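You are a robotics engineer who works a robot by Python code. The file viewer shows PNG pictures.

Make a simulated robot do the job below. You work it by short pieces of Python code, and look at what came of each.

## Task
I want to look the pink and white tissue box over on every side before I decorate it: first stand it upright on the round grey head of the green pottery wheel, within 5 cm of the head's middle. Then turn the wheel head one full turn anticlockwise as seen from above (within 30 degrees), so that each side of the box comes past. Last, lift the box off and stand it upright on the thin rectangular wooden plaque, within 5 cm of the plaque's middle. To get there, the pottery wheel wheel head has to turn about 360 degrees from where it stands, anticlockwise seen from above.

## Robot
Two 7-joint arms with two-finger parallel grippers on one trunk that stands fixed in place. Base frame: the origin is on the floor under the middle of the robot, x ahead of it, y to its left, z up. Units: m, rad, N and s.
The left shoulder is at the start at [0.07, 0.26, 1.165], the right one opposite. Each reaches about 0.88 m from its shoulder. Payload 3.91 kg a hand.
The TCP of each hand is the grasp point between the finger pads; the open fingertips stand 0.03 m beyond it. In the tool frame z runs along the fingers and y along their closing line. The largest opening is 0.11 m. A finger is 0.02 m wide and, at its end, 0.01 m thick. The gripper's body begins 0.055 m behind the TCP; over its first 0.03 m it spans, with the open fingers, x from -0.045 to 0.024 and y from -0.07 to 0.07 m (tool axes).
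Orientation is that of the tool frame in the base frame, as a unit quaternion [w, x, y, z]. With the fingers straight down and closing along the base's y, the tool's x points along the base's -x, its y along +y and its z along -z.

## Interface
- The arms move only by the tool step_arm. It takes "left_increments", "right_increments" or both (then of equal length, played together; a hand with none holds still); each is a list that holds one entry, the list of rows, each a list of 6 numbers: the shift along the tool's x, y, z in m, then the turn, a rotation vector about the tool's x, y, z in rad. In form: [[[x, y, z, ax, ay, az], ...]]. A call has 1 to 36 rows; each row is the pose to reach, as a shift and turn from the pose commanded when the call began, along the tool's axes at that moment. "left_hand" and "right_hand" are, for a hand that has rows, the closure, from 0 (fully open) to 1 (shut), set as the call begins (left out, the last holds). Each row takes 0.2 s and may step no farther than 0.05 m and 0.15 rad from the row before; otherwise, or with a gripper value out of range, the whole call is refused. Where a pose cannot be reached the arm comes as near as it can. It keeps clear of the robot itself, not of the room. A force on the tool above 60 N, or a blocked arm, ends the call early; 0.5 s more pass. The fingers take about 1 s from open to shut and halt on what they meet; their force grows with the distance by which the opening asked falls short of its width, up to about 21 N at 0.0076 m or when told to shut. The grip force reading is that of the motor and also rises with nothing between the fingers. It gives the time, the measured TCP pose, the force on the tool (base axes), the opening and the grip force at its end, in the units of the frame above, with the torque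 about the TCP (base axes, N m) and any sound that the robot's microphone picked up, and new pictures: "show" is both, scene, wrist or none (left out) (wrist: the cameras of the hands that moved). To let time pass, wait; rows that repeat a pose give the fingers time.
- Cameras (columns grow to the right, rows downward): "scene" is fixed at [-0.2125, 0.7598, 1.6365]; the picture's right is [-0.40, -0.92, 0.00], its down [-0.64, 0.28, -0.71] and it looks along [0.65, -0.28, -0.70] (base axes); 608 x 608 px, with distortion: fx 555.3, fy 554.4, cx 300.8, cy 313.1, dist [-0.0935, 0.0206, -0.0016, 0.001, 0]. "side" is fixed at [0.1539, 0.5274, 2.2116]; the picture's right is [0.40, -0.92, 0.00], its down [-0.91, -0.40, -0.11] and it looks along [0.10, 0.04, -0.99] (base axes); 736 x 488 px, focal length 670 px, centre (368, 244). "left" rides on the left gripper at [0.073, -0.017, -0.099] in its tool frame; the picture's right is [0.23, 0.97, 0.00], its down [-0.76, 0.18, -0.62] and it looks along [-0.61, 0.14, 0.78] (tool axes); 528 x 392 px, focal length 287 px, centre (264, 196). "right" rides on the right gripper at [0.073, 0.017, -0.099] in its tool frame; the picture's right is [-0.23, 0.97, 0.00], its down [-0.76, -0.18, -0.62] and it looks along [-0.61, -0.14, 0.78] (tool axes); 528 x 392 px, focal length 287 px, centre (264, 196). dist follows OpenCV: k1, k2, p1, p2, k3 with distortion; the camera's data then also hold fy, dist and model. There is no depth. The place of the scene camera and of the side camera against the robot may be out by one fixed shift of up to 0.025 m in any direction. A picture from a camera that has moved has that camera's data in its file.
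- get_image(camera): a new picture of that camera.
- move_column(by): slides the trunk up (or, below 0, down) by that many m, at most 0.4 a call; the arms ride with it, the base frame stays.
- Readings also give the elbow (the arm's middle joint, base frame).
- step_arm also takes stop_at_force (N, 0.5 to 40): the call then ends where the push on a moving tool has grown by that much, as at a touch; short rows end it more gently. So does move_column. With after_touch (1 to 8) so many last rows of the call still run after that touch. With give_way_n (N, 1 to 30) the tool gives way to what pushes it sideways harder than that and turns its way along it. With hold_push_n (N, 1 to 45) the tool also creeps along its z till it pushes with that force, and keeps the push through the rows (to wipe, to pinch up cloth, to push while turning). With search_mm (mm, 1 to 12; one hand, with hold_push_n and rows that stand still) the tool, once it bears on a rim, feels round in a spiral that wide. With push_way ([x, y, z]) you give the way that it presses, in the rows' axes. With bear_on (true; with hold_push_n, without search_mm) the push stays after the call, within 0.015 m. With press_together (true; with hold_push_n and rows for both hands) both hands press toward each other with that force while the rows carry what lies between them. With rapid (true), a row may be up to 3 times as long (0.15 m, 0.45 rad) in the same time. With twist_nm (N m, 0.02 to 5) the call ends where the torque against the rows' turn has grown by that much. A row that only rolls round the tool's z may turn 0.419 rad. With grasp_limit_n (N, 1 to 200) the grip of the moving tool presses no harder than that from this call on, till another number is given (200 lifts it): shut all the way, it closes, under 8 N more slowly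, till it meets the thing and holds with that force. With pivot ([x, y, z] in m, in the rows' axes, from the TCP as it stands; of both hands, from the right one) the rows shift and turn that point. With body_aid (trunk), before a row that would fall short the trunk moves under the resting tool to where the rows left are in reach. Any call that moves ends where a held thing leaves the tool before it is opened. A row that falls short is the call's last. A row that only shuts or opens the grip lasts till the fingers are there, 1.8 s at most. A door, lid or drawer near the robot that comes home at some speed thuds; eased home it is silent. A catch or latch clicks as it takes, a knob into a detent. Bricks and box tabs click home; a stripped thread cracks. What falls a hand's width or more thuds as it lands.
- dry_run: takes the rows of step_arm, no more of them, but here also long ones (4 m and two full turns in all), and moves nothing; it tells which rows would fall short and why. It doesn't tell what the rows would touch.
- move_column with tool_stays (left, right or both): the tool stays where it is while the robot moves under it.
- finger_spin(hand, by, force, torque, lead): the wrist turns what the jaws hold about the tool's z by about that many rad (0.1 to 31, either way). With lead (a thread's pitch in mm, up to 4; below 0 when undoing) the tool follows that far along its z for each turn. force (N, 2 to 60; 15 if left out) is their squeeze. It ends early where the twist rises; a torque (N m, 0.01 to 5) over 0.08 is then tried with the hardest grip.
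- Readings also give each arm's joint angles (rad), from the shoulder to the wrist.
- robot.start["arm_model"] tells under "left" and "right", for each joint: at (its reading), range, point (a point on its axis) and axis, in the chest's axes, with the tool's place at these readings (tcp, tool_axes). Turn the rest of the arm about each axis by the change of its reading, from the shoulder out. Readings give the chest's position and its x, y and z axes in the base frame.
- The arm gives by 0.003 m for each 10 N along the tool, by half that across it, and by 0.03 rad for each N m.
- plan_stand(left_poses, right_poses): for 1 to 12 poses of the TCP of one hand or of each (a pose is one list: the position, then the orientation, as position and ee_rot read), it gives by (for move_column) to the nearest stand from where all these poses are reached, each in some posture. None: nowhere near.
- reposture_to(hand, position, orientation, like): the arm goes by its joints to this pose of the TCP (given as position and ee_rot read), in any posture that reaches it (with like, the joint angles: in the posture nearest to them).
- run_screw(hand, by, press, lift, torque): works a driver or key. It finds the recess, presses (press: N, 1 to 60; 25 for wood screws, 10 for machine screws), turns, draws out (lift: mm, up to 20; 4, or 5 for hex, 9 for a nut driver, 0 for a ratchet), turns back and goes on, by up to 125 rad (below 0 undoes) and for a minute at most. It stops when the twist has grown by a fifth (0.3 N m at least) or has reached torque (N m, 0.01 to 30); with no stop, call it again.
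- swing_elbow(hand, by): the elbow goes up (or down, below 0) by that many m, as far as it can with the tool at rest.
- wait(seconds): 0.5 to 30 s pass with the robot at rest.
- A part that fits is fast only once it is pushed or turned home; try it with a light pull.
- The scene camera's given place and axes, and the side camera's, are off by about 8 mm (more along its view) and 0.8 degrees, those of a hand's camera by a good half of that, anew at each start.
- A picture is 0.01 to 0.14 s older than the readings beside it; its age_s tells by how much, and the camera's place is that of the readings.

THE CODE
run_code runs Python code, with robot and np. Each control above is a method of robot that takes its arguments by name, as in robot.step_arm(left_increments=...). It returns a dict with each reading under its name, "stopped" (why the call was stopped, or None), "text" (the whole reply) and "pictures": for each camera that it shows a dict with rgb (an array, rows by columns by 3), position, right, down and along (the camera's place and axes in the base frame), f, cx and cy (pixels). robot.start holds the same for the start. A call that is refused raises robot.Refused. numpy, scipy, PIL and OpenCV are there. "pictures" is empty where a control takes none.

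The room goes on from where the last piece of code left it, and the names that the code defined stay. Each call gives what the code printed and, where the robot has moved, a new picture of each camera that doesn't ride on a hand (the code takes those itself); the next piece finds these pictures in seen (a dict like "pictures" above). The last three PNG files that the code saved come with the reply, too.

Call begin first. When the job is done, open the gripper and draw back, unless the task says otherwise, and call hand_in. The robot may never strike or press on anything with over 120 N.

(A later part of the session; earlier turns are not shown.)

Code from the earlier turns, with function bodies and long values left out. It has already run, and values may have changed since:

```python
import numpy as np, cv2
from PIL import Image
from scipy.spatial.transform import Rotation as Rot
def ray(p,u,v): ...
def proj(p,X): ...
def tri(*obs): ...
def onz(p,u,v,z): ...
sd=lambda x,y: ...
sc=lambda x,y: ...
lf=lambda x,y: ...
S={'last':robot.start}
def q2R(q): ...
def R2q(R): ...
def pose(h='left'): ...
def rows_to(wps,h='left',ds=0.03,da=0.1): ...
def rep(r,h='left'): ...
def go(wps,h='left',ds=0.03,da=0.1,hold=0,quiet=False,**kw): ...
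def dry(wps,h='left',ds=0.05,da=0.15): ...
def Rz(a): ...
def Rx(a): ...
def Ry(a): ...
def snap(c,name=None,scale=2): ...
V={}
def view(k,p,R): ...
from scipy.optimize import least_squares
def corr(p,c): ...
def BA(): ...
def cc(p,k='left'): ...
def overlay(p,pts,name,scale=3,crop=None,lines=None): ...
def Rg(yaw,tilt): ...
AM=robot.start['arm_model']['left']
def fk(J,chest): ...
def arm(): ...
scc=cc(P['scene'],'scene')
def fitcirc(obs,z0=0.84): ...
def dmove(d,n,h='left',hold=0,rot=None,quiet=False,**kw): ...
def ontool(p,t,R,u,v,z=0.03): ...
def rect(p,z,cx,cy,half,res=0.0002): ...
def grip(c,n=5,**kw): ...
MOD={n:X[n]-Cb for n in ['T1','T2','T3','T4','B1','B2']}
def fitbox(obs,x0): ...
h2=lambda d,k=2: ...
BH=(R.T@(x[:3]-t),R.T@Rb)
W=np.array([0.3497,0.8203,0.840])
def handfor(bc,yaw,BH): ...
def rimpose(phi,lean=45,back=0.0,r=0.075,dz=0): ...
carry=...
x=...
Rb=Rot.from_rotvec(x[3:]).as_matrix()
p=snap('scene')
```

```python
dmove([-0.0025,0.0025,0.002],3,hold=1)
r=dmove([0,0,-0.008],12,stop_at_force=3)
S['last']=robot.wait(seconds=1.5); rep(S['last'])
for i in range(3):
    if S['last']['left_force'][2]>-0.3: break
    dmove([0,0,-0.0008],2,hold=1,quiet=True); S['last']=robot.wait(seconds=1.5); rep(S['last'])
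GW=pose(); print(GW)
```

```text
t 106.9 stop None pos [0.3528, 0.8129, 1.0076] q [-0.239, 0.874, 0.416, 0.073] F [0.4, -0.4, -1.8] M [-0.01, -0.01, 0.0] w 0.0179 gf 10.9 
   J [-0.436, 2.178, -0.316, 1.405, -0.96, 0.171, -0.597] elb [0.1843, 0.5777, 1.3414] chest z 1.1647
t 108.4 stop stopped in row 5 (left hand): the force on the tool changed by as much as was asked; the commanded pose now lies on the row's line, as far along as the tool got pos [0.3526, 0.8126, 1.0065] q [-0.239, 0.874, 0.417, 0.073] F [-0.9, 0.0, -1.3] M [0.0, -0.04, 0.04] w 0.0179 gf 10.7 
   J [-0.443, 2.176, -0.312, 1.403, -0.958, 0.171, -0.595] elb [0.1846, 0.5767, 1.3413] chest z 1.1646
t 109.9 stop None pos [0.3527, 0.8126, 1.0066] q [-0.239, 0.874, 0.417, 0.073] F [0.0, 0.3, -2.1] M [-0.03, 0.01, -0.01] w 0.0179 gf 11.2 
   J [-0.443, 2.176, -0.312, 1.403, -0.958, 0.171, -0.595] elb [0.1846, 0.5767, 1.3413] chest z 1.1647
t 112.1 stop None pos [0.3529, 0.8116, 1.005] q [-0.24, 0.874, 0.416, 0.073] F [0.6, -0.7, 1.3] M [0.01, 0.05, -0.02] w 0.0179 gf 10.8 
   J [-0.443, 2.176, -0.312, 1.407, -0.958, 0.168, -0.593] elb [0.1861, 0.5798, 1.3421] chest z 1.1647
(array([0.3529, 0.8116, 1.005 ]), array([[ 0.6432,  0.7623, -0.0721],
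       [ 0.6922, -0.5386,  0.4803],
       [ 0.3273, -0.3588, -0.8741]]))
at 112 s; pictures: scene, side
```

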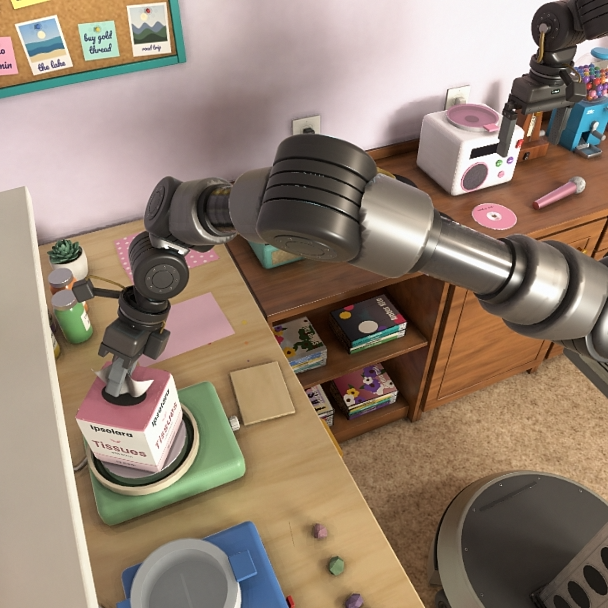

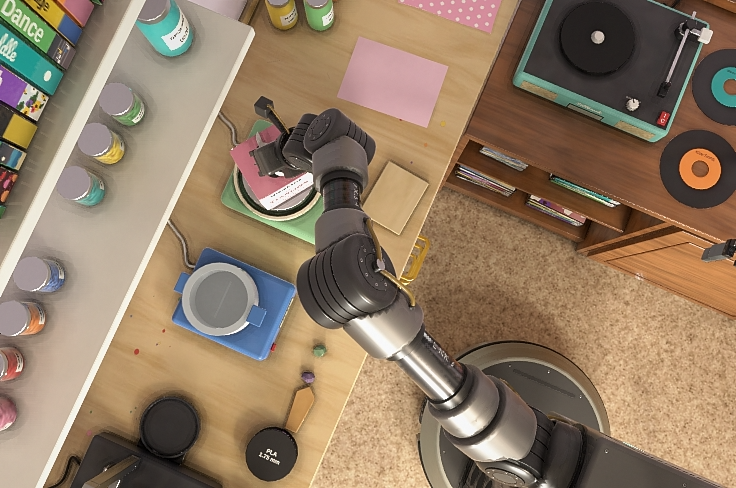

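```python
grip(0.79,3); grip(0.70,3)
snap('left','i1.png',2)
t,R=pose()
r=dmove(-0.06*R[:,2],12,hold=1)
S['last']=robot.wait(seconds=0.5); rep(S['last'])
V['u']=snap('left','i2.png',2); V['u']['tcp']=pose()
p=snap('scene'); V['su']=p
Image.fromarray(p['rgb']).crop((60,320,240,520)).resize((1080,1200),Image.LANCZOS).save('scene_c.png')
```

```text
t 113.4 stop None pos [0.353, 0.8119, 1.0046] q [-0.24, 0.874, 0.416, 0.073] F [-0.2, 0.7, 1.0] M [-0.04, -0.02, 0.01] w 0.0231 gf 0.1 
   J [-0.445, 2.176, -0.312, 1.405, -0.958, 0.169, -0.593] elb [0.186, 0.5753, 1.3367] chest z 1.1647
t 114.4 stop None pos [0.3536, 0.8133, 1.0043] q [-0.24, 0.874, 0.416, 0.073] F [0.3, -0.5, 0.6] M [0.03, -0.01, 0.03] w 0.033 gf 0.1 
   J [-0.447, 2.175, -0.311, 1.401, -0.956, 0.169, -0.595] elb [0.186, 0.5753, 1.3367] chest z 1.1647
t 117.8 stop None pos [0.3574, 0.7827, 1.0584] q [-0.24, 0.874, 0.416, 0.073] F [0.0, -0.1, -0.1] M [-0.01, 0.01, -0.01] w 0.033 gf 0.0 
   J [-0.34, 2.267, -0.314, 1.489, -1.042, 0.218, -0.565] elb [0.1762, 0.5562, 1.3751] chest z 1.1647
t 118.3 stop None pos [0.3575, 0.7827, 1.0582] q [-0.24, 0.874, 0.416, 0.073] F [0.7, 0.2, 0.2] M [-0.03, -0.01, -0.02] w 0.033 gf 0.0 
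   J [-0.34, 2.267, -0.314, 1.489, -1.04, 0.218, -0.565] elb [0.1762, 0.5562, 1.3751] chest z 1.1647
at 118 s; pictures: scene, side, i1.png, i2.png, scene_c.png
```

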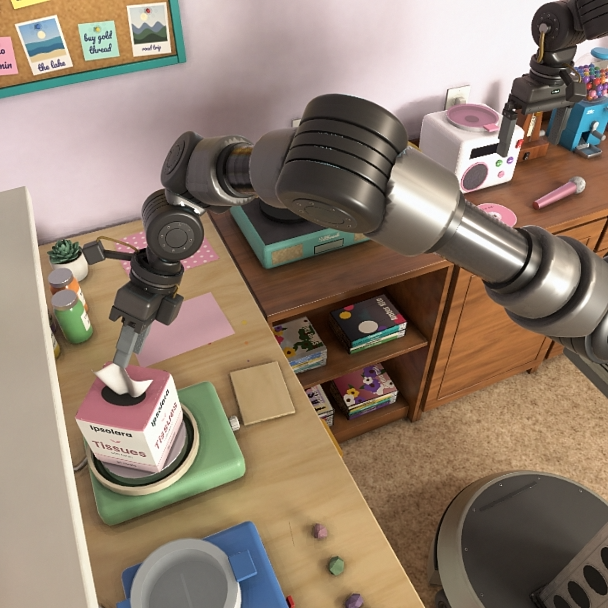

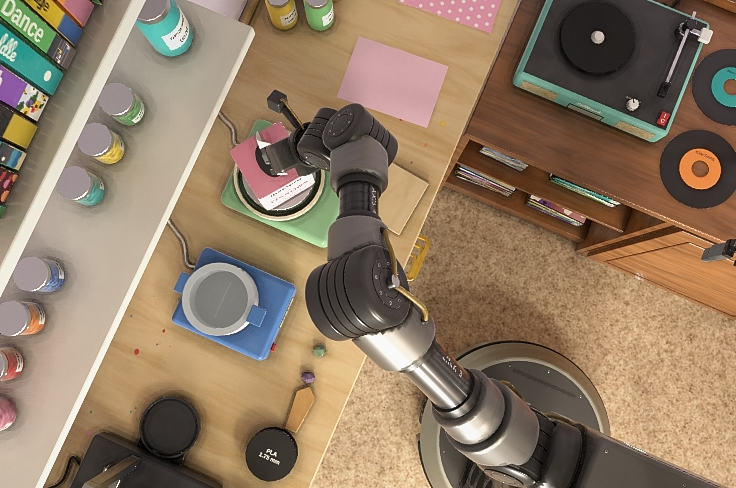

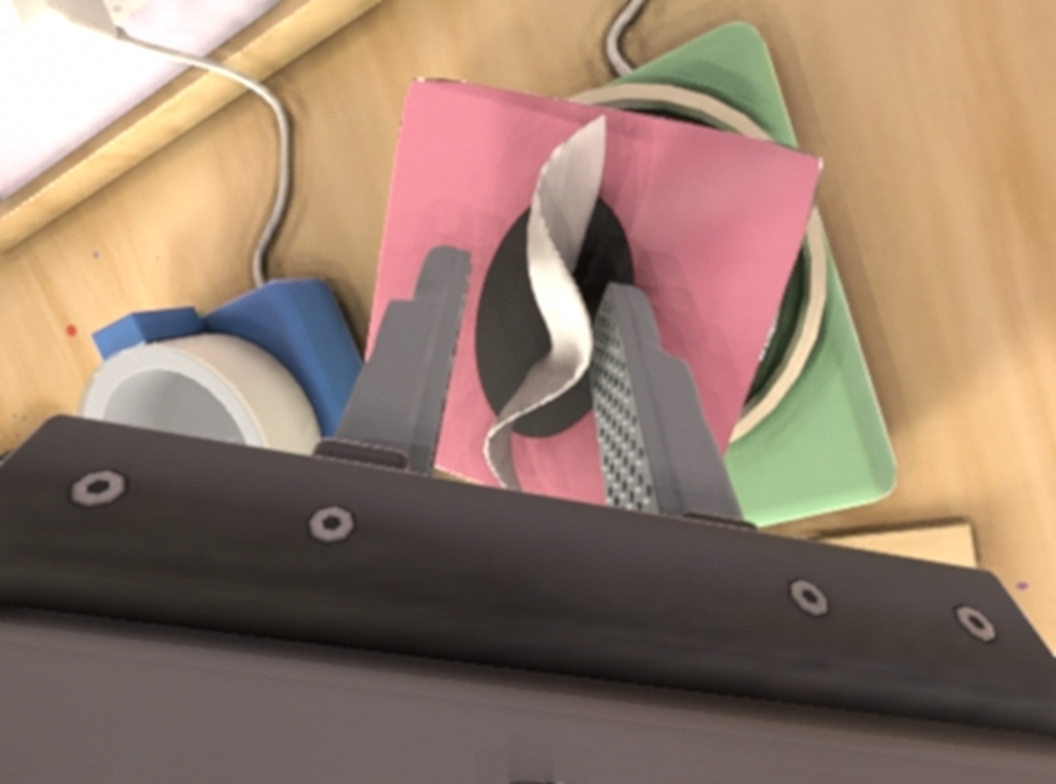

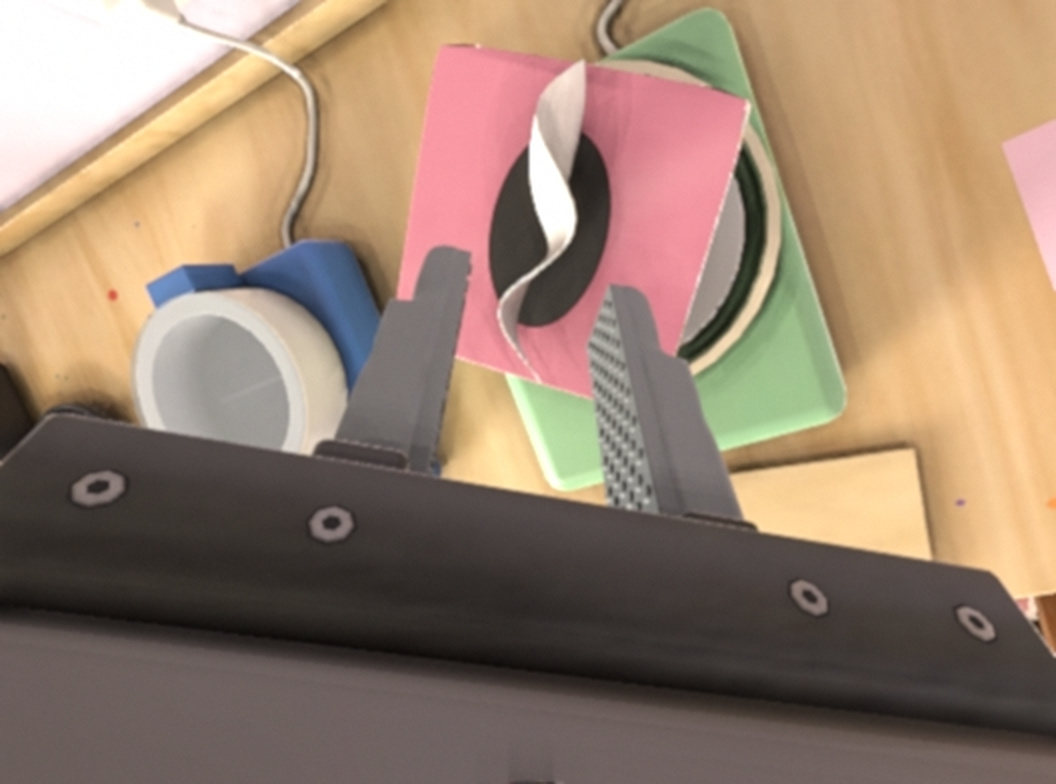

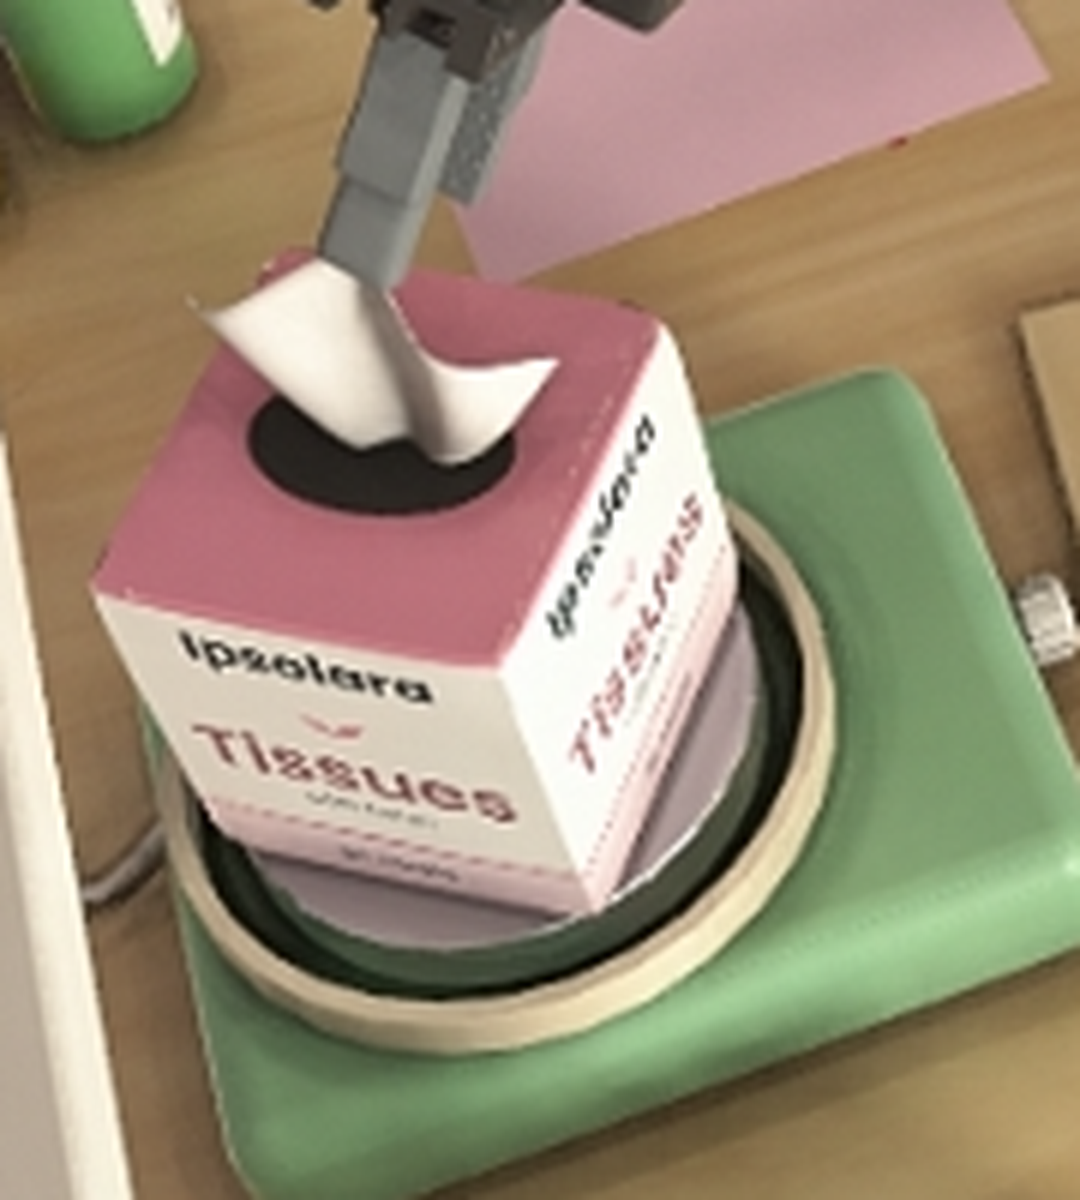

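```python
x0=fitbox([(cc(V['u']),h2(dict(T2=(442,44),T3=(751,100),A=(584,59)))),
          (scc,{n:(60+x/6,320+y/6) for n,(x,y) in dict(T2=(92,590),T1=(500,668),T4=(660,315),B1=(597,912),B2=(222,836),A=(188,298)).items()})],np.r_[W,0,0,-0.6])
print('offset from head middle',x0[:2]-W[:2])
def dryl(wps,labels,ds=0.05,da=0.15):
    n=[len(rows_to(wps[:i+1],'left',ds,da)) for i in range(len(wps))]
    print(dict(zip(labels,n))); return dry(wps,ds=ds,da=da)
for lean in (45,35):
    angs=list(range(-125,-34,10))
    wps=[([0.29,0.68,1.02],Rg(-35,lean-5)),rimpose(-125,lean,back=0.05)]+[rimpose(a,lean) for a in angs]+[rimpose(-35,lean,back=0.04)]
    dryl(wps,['via','pre']+angs+['back'],ds=0.04,da=0.18)
```

```text
box bottom centre [0.3499 0.8192 0.8417] rotvec deg [ -0.878   -0.5293 -35.6356] rms px 0.9516031847480405
offset from head middle [ 0.0002 -0.0011]
{'via': 4, 'pre': 8, -125: 10, -115: 11, -105: 12, -95: 13, -85: 14, -75: 15, -65: 16, -55: 17, -45: 18, -35: 19, 'back': 20}
left hand would fall short: row 13, 19, 20 (row 13: joint 5 at its end (1 is at the shoulder); short by 0.003 m and 0.035 rad; another posture of the arm reaches the last pose; with body_aid the robot looks for a place from which the rows are in reach)
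{'via': 4, 'pre': 8, -125: 10, -115: 11, -105: 12, -95: 13, -85: 14, -75: 15, -65: 16, -55: 17, -45: 18, -35: 19, 'back': 21}
left hand would fall short: row 19, 20, 21 (row 19: joint 3, 5 at its end (1 is at the shoulder); short by 0.009 m and 0.087 rad; another posture of the arm reaches the last pose; with body_aid the robot looks for a place from which the rows are in reach)
at 118 s; pictures: scene, side
```

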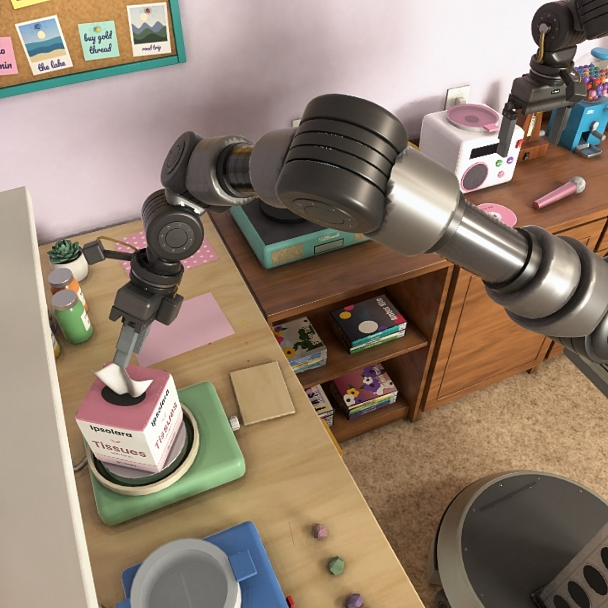

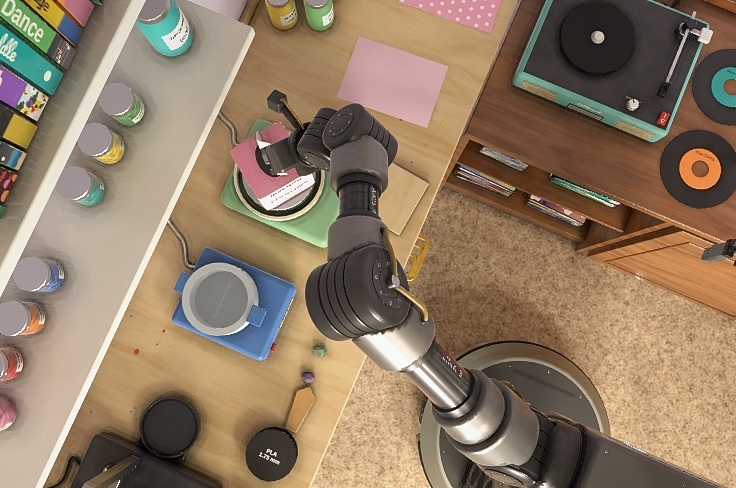

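```python
go([([0.335,0.72,1.06],Rg(-38,32)),([0.27,0.69,0.99],Rg(-45,43))],ds=0.02,da=0.08,left_hand=1.0,grasp_limit_n=14)
go([rimpose(-135,45,back=0.05)],ds=0.015,da=0.06,hold=1)
print(arm())
angs=list(range(-135,-44,5))
dryl([rimpose(a,45) for a in angs]+[rimpose(-45,45,back=0.04)],angs+['back'],ds=0.04,da=0.18)
S['last']=robot.wait(seconds=0.5)
V['v']=snap('left','i2.png',2); V['v']['tcp']=pose()
```

```text
t 121.2 stop None pos [0.2692, 0.6905, 0.9897] q [-0.14, 0.86, 0.356, 0.337] F [0.9, -1.2, 0.5] M [0.0, 0.01, 0.02] w 0.0 gf 0.1 
   J [0.705, 2.206, -1.223, 2.25, -0.517, -0.475, -0.695] elb [-0.0529, 0.5837, 1.3279] chest z 1.1647
t 123.2 stop None pos [0.2573, 0.7283, 0.8975] q [-0.145, 0.853, 0.354, 0.354] F [0.2, -0.8, 0.2] M [0.03, -0.03, -0.02] w 0.0 gf 0.1 
   J [0.831, 2.061, -1.656, 2.08, -0.12, -0.548, -0.995] elb [-0.0423, 0.6092, 1.2654] chest z 1.1647
[[ 0.071   0.187   1.1648]
 [ 0.071   0.2594  1.1648]
 [ 0.0315  0.3595  1.2008]
 [-0.0422  0.6078  1.2647]
 [ 0.1165  0.634   1.0947]
 [ 0.1627  0.632   1.0324]
 [ 0.1901  0.6595  0.9934]
 [ 0.2575  0.7268  0.8978]]
{-135: 2, -130: 3, -125: 4, -120: 5, -115: 6, -110: 7, -105: 8, -100: 9, -95: 10, -90: 11, -85: 12, -80: 13, -75: 14, -70: 15, -65: 16, -60: 17, -55: 18, -50: 19, -45: 20, 'back': 22}
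left hand would fall short: row 21, 22 (row 21: joint 3, 5 at its end (1 is at the shoulder); short by 0.016 m and 0.0 rad; another posture of the arm reaches the last pose; with body_aid the robot looks for a place from which the rows are in reach)
at 124 s; pictures: scene, side, i2.png
```

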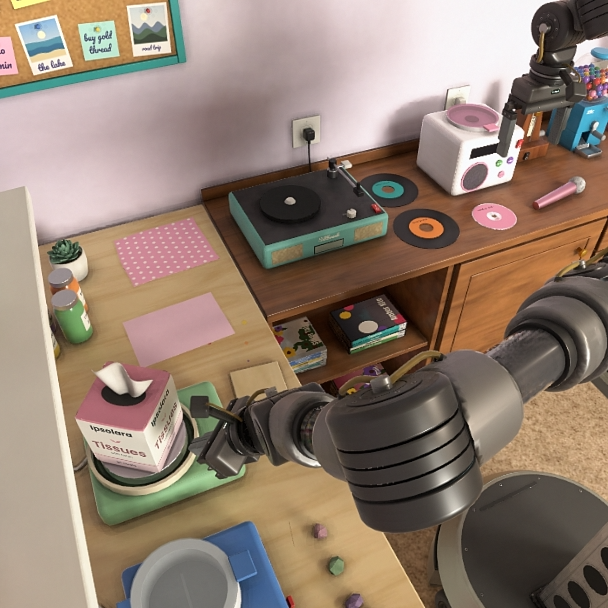

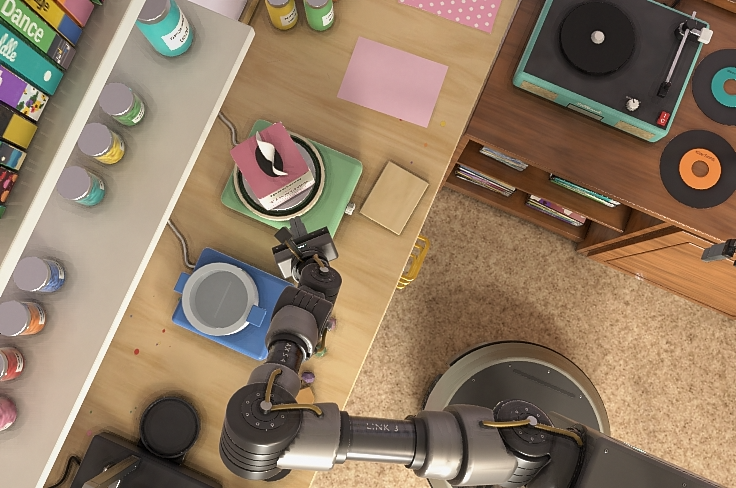

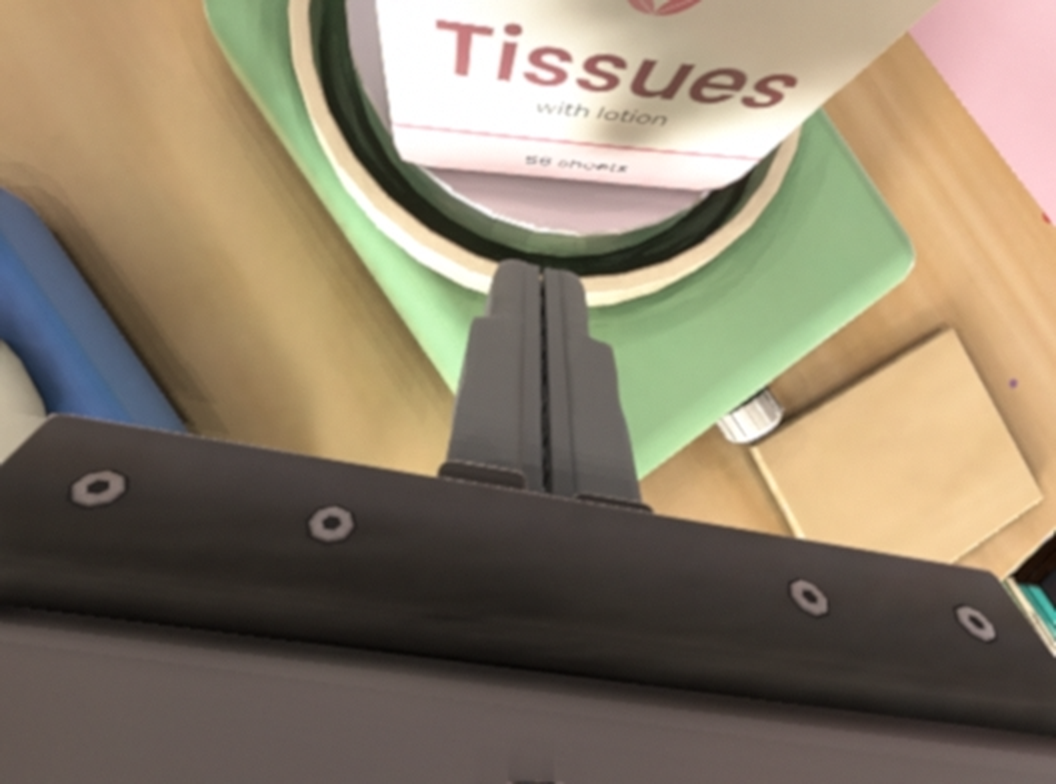

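```python
W=np.array([0.3497,0.8203,0.8415])
circ=lambda r,z:[[W[0]+r*np.cos(a),W[1]+r*np.sin(a),z] for a in np.linspace(0,2*np.pi,90)]
overlay(cc(V['v']),[],'o.png',4,(120,0,440,200),lines=[circ(0.075,0.8415),circ(0.087,0.83)])
for a0,a1 in [(-140,-50),(-135,-55)]:
    angs=list(range(a0,a1+1,5))
    wps=[rimpose(a0,45,back=0.04)]+[rimpose(a,45) for a in angs]+[rimpose(a1,45,back=0.035)]+[rimpose(a,45,back=0.035) for a in range(a1-10,a0-1,-10)]
    dry(wps,ds=0.05,da=0.18)
```

```text
left hand would fall short: row 21, 22, 23, 24, 25, 26, 27, 28 (row 21: joint 3, 5 at its end (1 is at the shoulder); short by 0.017 m and 0.0 rad; another posture of the arm reaches the last pose; with body_aid the robot looks for a place from which the rows are in reach)
left hand would fall short: row 19, 20, 21, 22, 23, 24, 25 (row 19: joint 3, 5 at its end (1 is at the shoulder); short by 0.008 m and 0.0 rad; another posture of the arm reaches the last pose; with body_aid the robot looks for a place from which the rows are in reach)
at 124 s; pictures: scene, side, o.png
```

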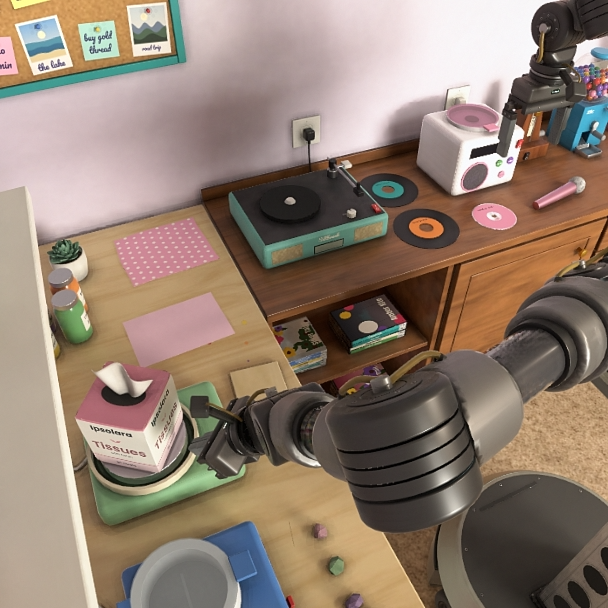

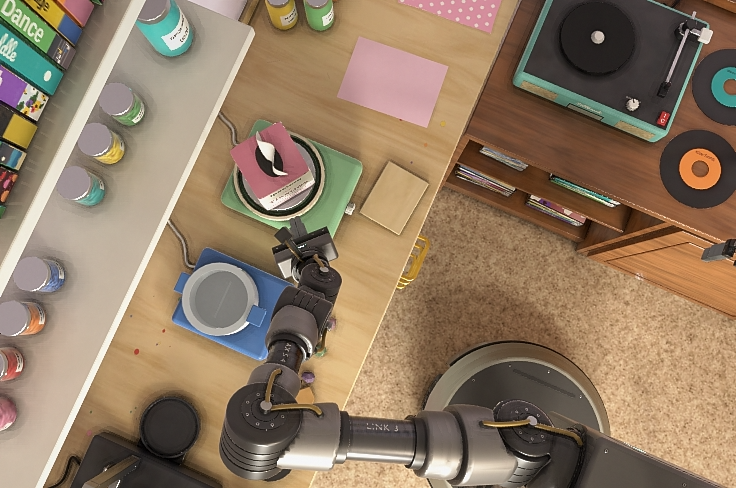

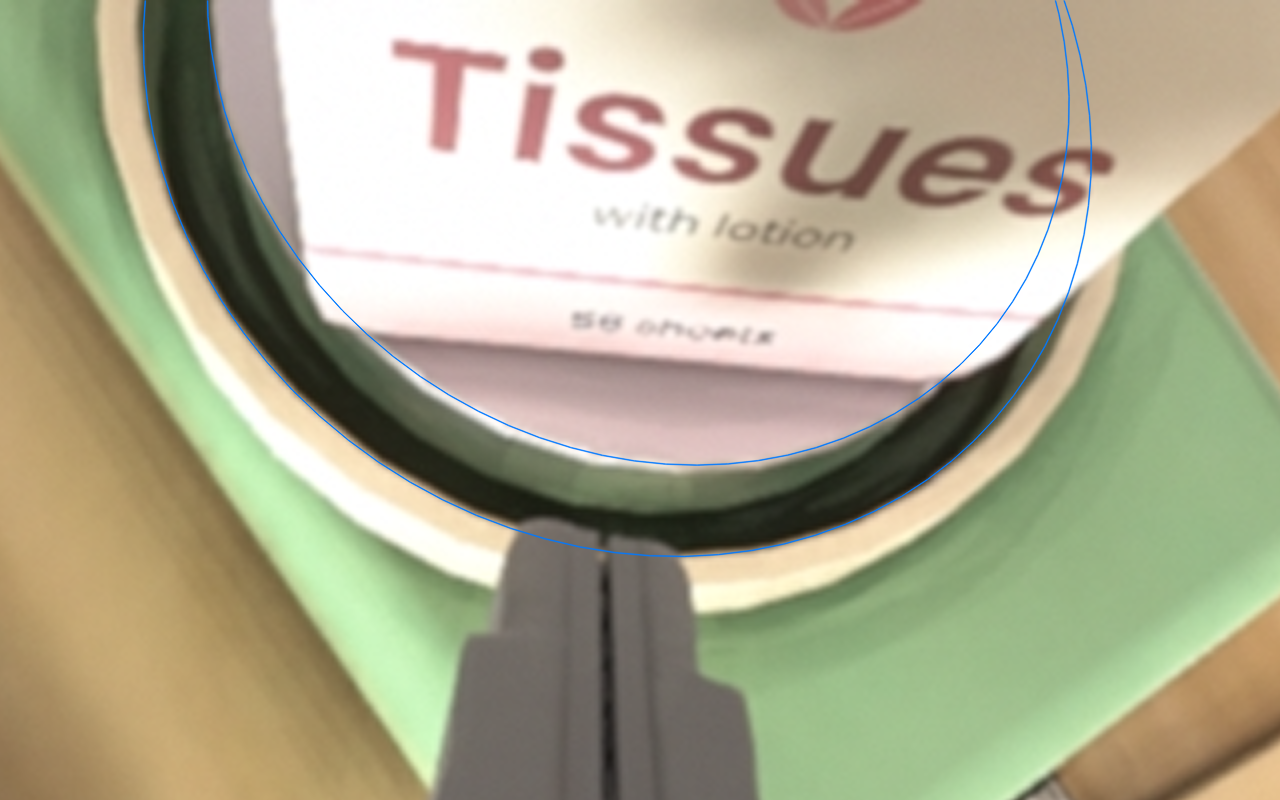

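```python
RNG=np.array(AM['range'])
def ik(p,R,J0,chest):
    def res(J):
        pts,Rt=fk(J,chest)
        m=np.maximum(0,np.abs(J-RNG.mean(1))-(RNG[:,1]-RNG[:,0])/2+0.25)
        return np.r_[(pts[-1]-p)*300,Rot.from_matrix(R.T@Rt).as_rotvec()*60,(J-J0)*0.3,m*1.5]
    s=least_squares(res,np.clip(J0,RNG[:,0]+1e-3,RNG[:,1]-1e-3),bounds=(RNG[:,0],RNG[:,1])); return s.x,np.linalg.norm(s.fun[:6])
def rimp(phi,az,lean,back=0.0,r=0.075):
    R=Rg(az+90,lean); tip=W+np.array([r*np.cos(np.radians(phi)),r*np.sin(np.radians(phi)),0])
    return (tip-(0.03+back)*R[:,2],R)
for dz in (0,0.1):
  for name,az1,l1 in [('rigid',-45,45),('lag20',-65,42),('lag30',-75,42)]:
    J=np.array(S['last']['left_joint angles']); ch=np.array(S['last']['chest position'])+[0,0,dz]; out=[]
    for s_ in np.linspace(0,1,7):
        J,e=ik(*rimp(-135+90*s_,-135+(az1+135)*s_,45+(l1-45)*s_),J,ch); out.append(J)
    Jb,e=ik(*rimp(-45,az1,l1,back=0.035),J,ch)
    print(dz,name,'mid',out[3].round(2),'end',J.round(2),'back',Jb.round(2),round(e,2),fk(Jb,ch)[0][3])
```

```text
0 rigid mid [ 1.82  1.39 -2.25  1.75 -1.47 -0.76  0.48] end [ 1.54  0.75 -2.54  0.56 -1.47  0.18  0.61] back [ 1.66  0.76 -2.57  0.73 -1.47  0.15  0.71] 3.4 [0.3569 0.5093 1.1648]
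0 lag20 mid [ 1.11  1.53 -1.42  1.82 -1.37 -0.85  0.14] end [ 1.75  1.02 -2.39  1.15 -1.41 -0.26  0.61] back [ 1.85  0.99 -2.44  1.22 -1.47 -0.23  0.68] 0.01 [0.2942 0.5642 1.2031]
0 lag30 mid [ 1.    1.59 -1.35  1.86 -1.23 -0.85 -0.01] end [ 1.81  1.12 -2.37  1.32 -1.37 -0.41  0.52] back [ 1.9   1.09 -2.42  1.41 -1.45 -0.38  0.61] 0.01 [0.2619 0.5851 1.2058]
0.1 rigid mid [ 1.02  1.33 -1.6   1.56 -1.23 -0.89  0.32] end [ 1.22  0.63 -2.57  0.27 -1.29  0.36  0.64] back [ 1.28  0.6  -2.57  0.28 -1.37  0.35  0.62] 2.34 [0.3712 0.4598 1.1472]
0.1 lag20 mid [ 0.97  1.43 -1.61  1.66 -0.97 -0.89  0.03] end [ 1.36  0.96 -2.1   0.91 -1.28 -0.34  0.53] back [ 1.53  0.93 -2.33  1.05 -1.3  -0.24  0.68] 0.0 [0.3146 0.5489 1.233 ]
0.1 lag30 mid [ 0.95  1.47 -1.63  1.7  -0.82 -0.89 -0.13] end [ 1.24  1.1  -1.8   1.09 -1.28 -0.6   0.36] back [ 1.52  1.05 -2.19  1.24 -1.3  -0.46  0.57] 0.0 [0.2789 0.5758 1.2351]
at 124 s; pictures: none, as the robot has not moved
```

```python
r=robot.move_column(by=0.11,tool_stays='left'); S['last']=r; rep(r)
def strokepose(s_,back=0.0,a=(-135,-45),az=(-133,-65),ln=(45,43)):
    return rimp(a[0]+(a[1]-a[0])*s_,az[0]+(az[1]-az[0])*s_,ln[0]+(ln[1]-ln[0])*s_,back)
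for az in [(-135,-55),(-133,-65),(-130,-72)]:
    wps=[strokepose(0,0.04,az=az)]+[strokepose(s_,az=az) for s_ in np.linspace(0,1,19)]+[strokepose(s_,0.035,az=az) for s_ in np.linspace(1,0,10)]
    print(az); dry(wps,ds=0.05,da=0.18)
```

```text
t 126.0 stop None pos [0.2571, 0.7283, 0.8976] q [-0.145, 0.853, 0.355, 0.354] F [-0.6, -0.1, -0.3] M [-0.02, 0.0, -0.01] w 0.0 gf 0.0 
   J [0.846, 1.81, -1.998, 1.902, 0.257, -0.611, -1.094] elb [0.016, 0.6373, 1.3065] chest z 1.2739
(-135, -55)
every row is in reach
(-133, -65)
every row is in reach
(-130, -72)
every row is in reach
at 126 s; pictures: scene, side
```

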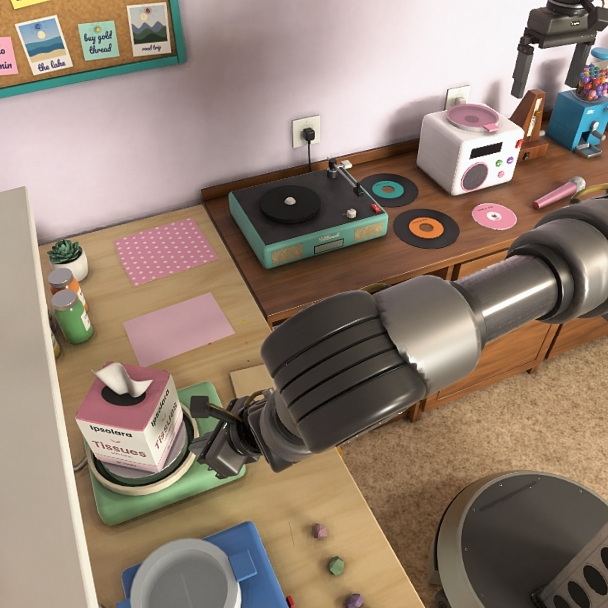

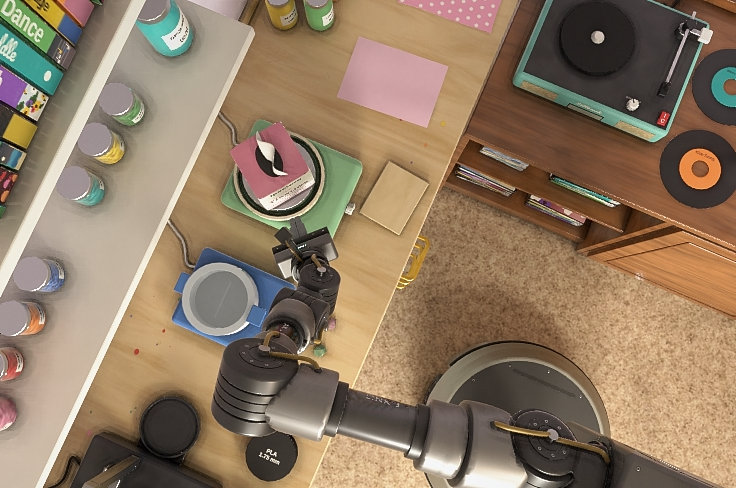

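```python
AZ=(-133,-62)
go([strokepose(0,0.010,az=AZ)],ds=0.01,hold=1)
t,R=pose()
r=dmove(0.016*R[:,2],12,stop_at_force=2.5)
S['last']=robot.wait(seconds=0.5); rep(S['last'])
t,R=pose(); tip=t+0.03*R[:,2]; print('tip r,z',np.linalg.norm(tip[:2]-W[:2]),tip[2])
V['w']=snap('left','i2.png',2); V['w']['tcp']=pose()
p=snap('scene')
Image.fromarray(p['rgb']).crop((60,340,260,520)).resize((1200,1080),Image.LANCZOS).save('scene_c.png')
```

```text
t 127.5 stop None pos [0.2759, 0.7469, 0.87] q [-0.156, 0.847, 0.368, 0.351] F [-0.5, 0.1, 0.4] M [0.02, 0.02, -0.02] w 0.0 gf 0.0 
   J [0.846, 1.71, -2.002, 1.777, 0.225, -0.614, -1.012] elb [0.0396, 0.6384, 1.2789] chest z 1.274
t 130.6 stop stopped in row 12 (left hand): the force on the tool changed by as much as was asked; the commanded pose now lies on the row's line, as far along as the tool got pos [0.2841, 0.7534, 0.861] q [-0.156, 0.847, 0.368, 0.352] F [-0.4, -0.5, 0.5] M [0.0, 0.04, 0.05] w 0.0 gf 0.1 
   J [0.84, 1.674, -2.0, 1.721, 0.22, -0.595, -0.99] elb [0.0527, 0.6375, 1.271] chest z 1.2739
t 131.1 stop None pos [0.2833, 0.7533, 0.861] q [-0.154, 0.847, 0.367, 0.351] F [-0.6, -1.0, 0.0] M [-0.03, 0.01, -0.02] w 0.0 gf 0.0 
   J [0.841, 1.676, -1.998, 1.719, 0.215, -0.592, -0.99] elb [0.0527, 0.6375, 1.271] chest z 1.2739
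tip r,z 0.07309337005817063 0.8398237113556853
at 131 s; pictures: scene, side, i2.png, scene_c.png
```

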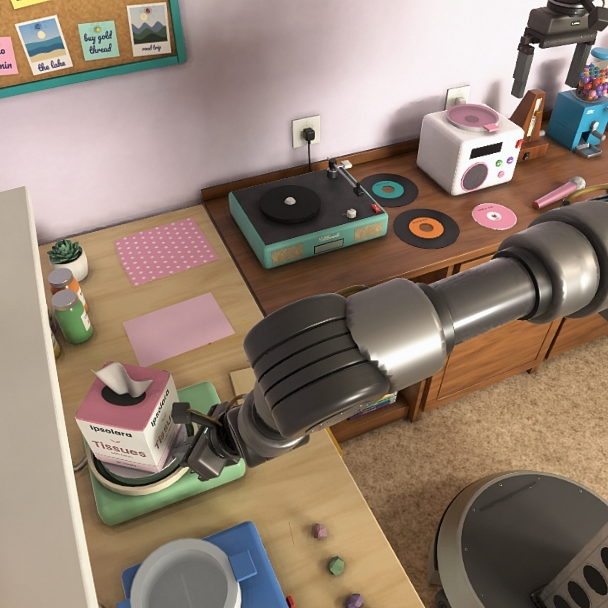

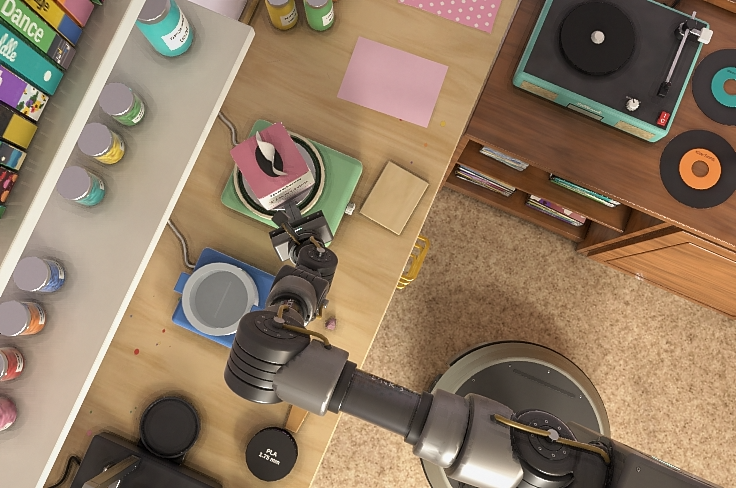

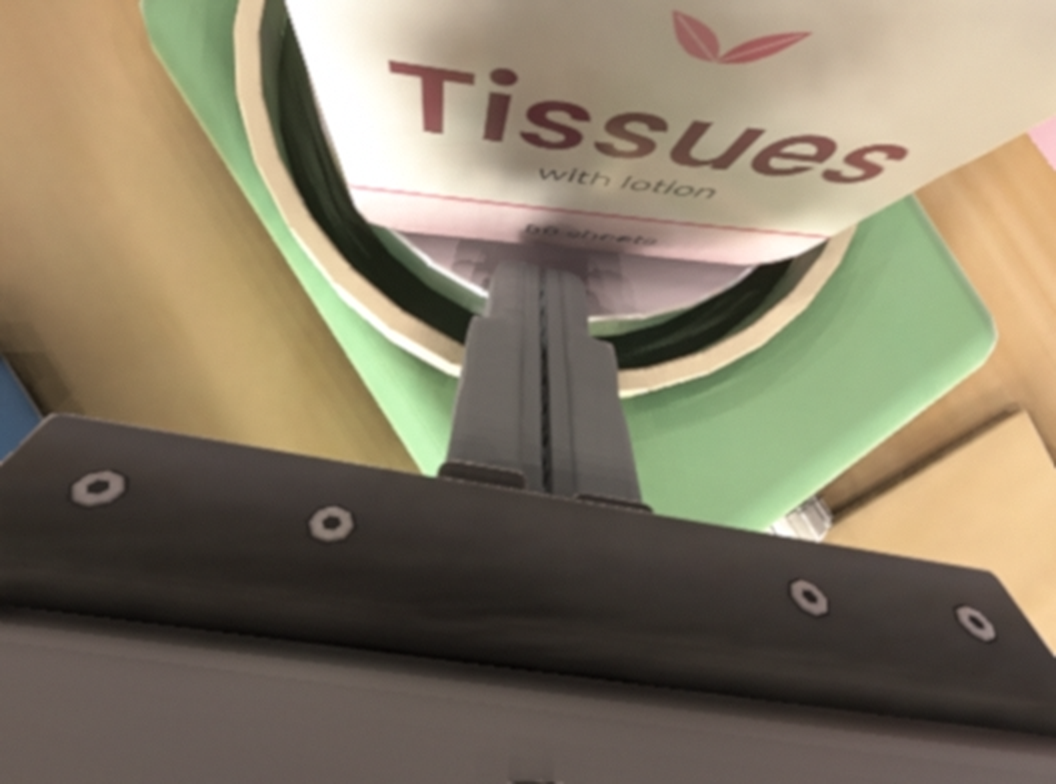

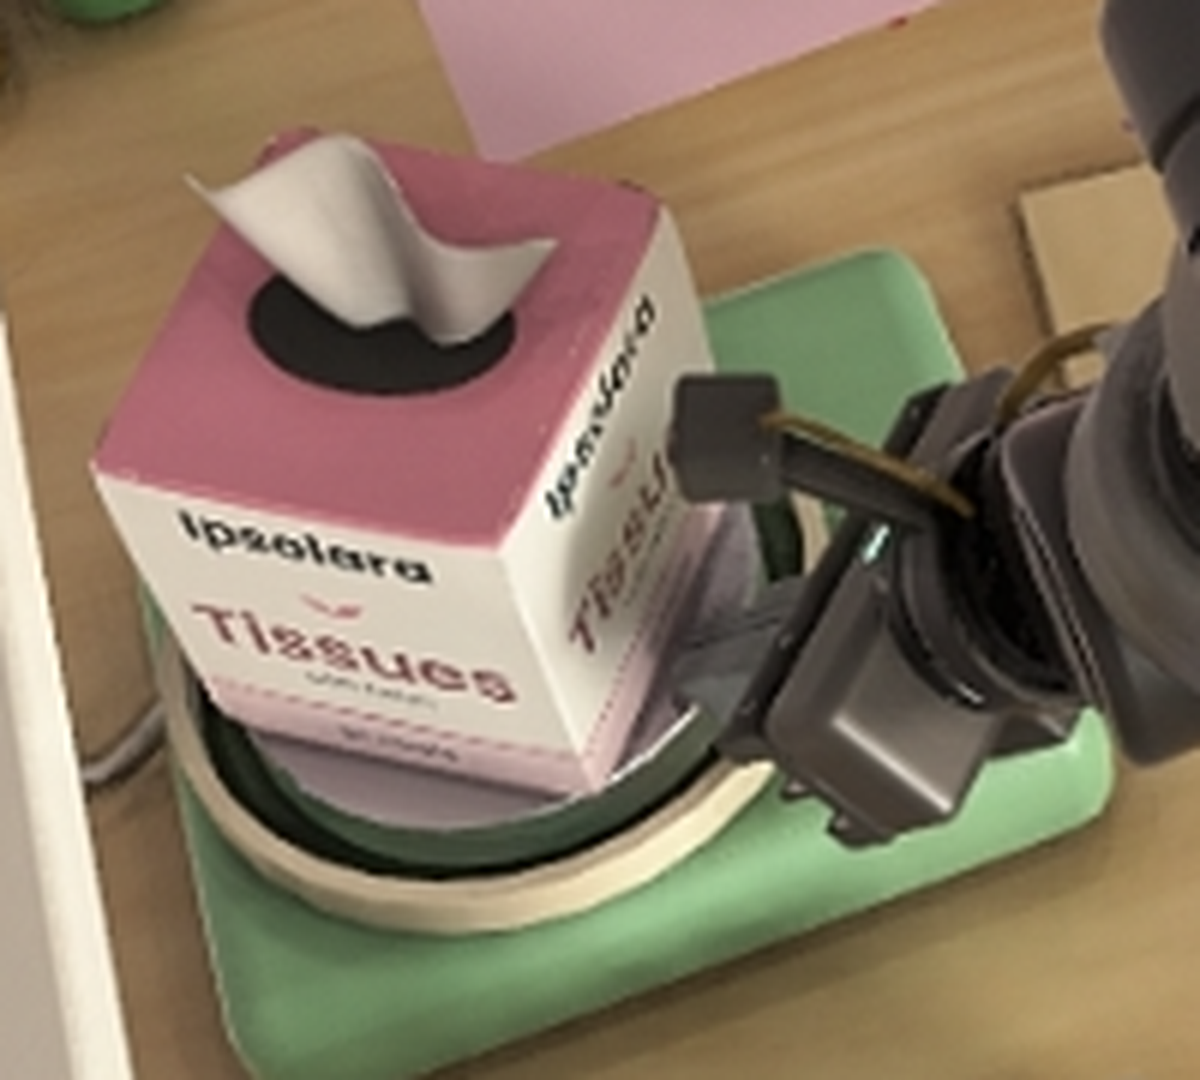

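```python
def stroke(s0,s1,n,push=4,hold0=3,hold1=2,a=(-135,-45),az=None,back=-0.0025):
    az=az or AZ
    p0,R0=strokepose(s0,back,a=a,az=az); rows=[[0.0]*6]*hold0
    for i in range(1,n+1):
        u=i/n; u=0.5*u+0.5*(3*u*u-2*u**3)
        p,R=strokepose(s0+(s1-s0)*u,back,a=a,az=az)
        rows.append([float(v) for v in np.r_[R0.T@(p-p0),Rot.from_matrix(R0.T@R).as_rotvec()]])
    rows+=[rows[-1]]*hold1
    r=robot.step_arm(left_increments=[rows],hold_push_n=push); S['last']=r; rep(r)
    t,R=pose(); tip=t+0.03*R[:,2]; d=tip[:2]-W[:2]
    print('tip r,z,phi',np.linalg.norm(d).round(4),tip[2].round(4),np.degrees(np.arctan2(d[1],d[0])).round(1))
    return r
def topview(name,yaw=None):
    p=snap('side'); im=rect(cc(p,'side'),0.963,W[0],W[1],0.12,0.0004).copy()
    q=snap('scene'); im2=rect(cc(q,'scene'),0.963,W[0],W[1],0.12,0.0004).copy()
    for I in (im,im2):
        if yaw is not None:
            c=np.array([(Rz(yaw)@[a,b,0])[:2] for a,b in [(-.056,-.056),(.056,-.056),(.056,.056),(-.056,.056)]])
            cv2.polylines(I,[np.round(np.c_[300+c[:,0]/0.0004,300-c[:,1]/0.0004]).astype(np.int32)],True,(0,0,255),1,cv2.LINE_AA)
    Image.fromarray(np.hstack([im,im2])).save(name)
topview('t0.png',-35.6)
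r=stroke(0,20/90,10)
print(r['text'][-400:])
snap('left','i2.png',2)
topview('t1.png',-15.6)
```

```text
t 134.3 stop None pos [0.3091, 0.7353, 0.8605] q [-0.199, 0.79, 0.481, 0.326] F [-1.2, -1.9, 1.8] M [-0.03, 0.06, -0.01] w 0.0 gf 0.1 
   J [0.937, 1.599, -1.873, 1.77, -0.239, -0.848, -0.586] elb [0.0794, 0.6395, 1.2538] chest z 1.2732
tip r,z,phi 0.073 0.8392 -115.0
.03]
right_gripper_width: 0.1102
right_gripper_force: 0.0
right_joint angles: [2.491, -0.094, -2.011, 1.553, -1.026, 0.923, -3.011]
right_elbow: [0.3063, -0.1964, 1.5583]
left joints allow a turn about the tool's z of: [2.269, -3.491]
trunk travel left (down, up): [-0.783, 0.157]
chest position: [-0.0004, 0.0001, 1.2732]
chest axes: [[1.0, 0.0, 0.0003], [0.0, 1.0, 0.0004], [-0.0003, -0.0004, 1.0]]
at 134 s; pictures: scene, side, t0.png, i2.png, t1.png
```

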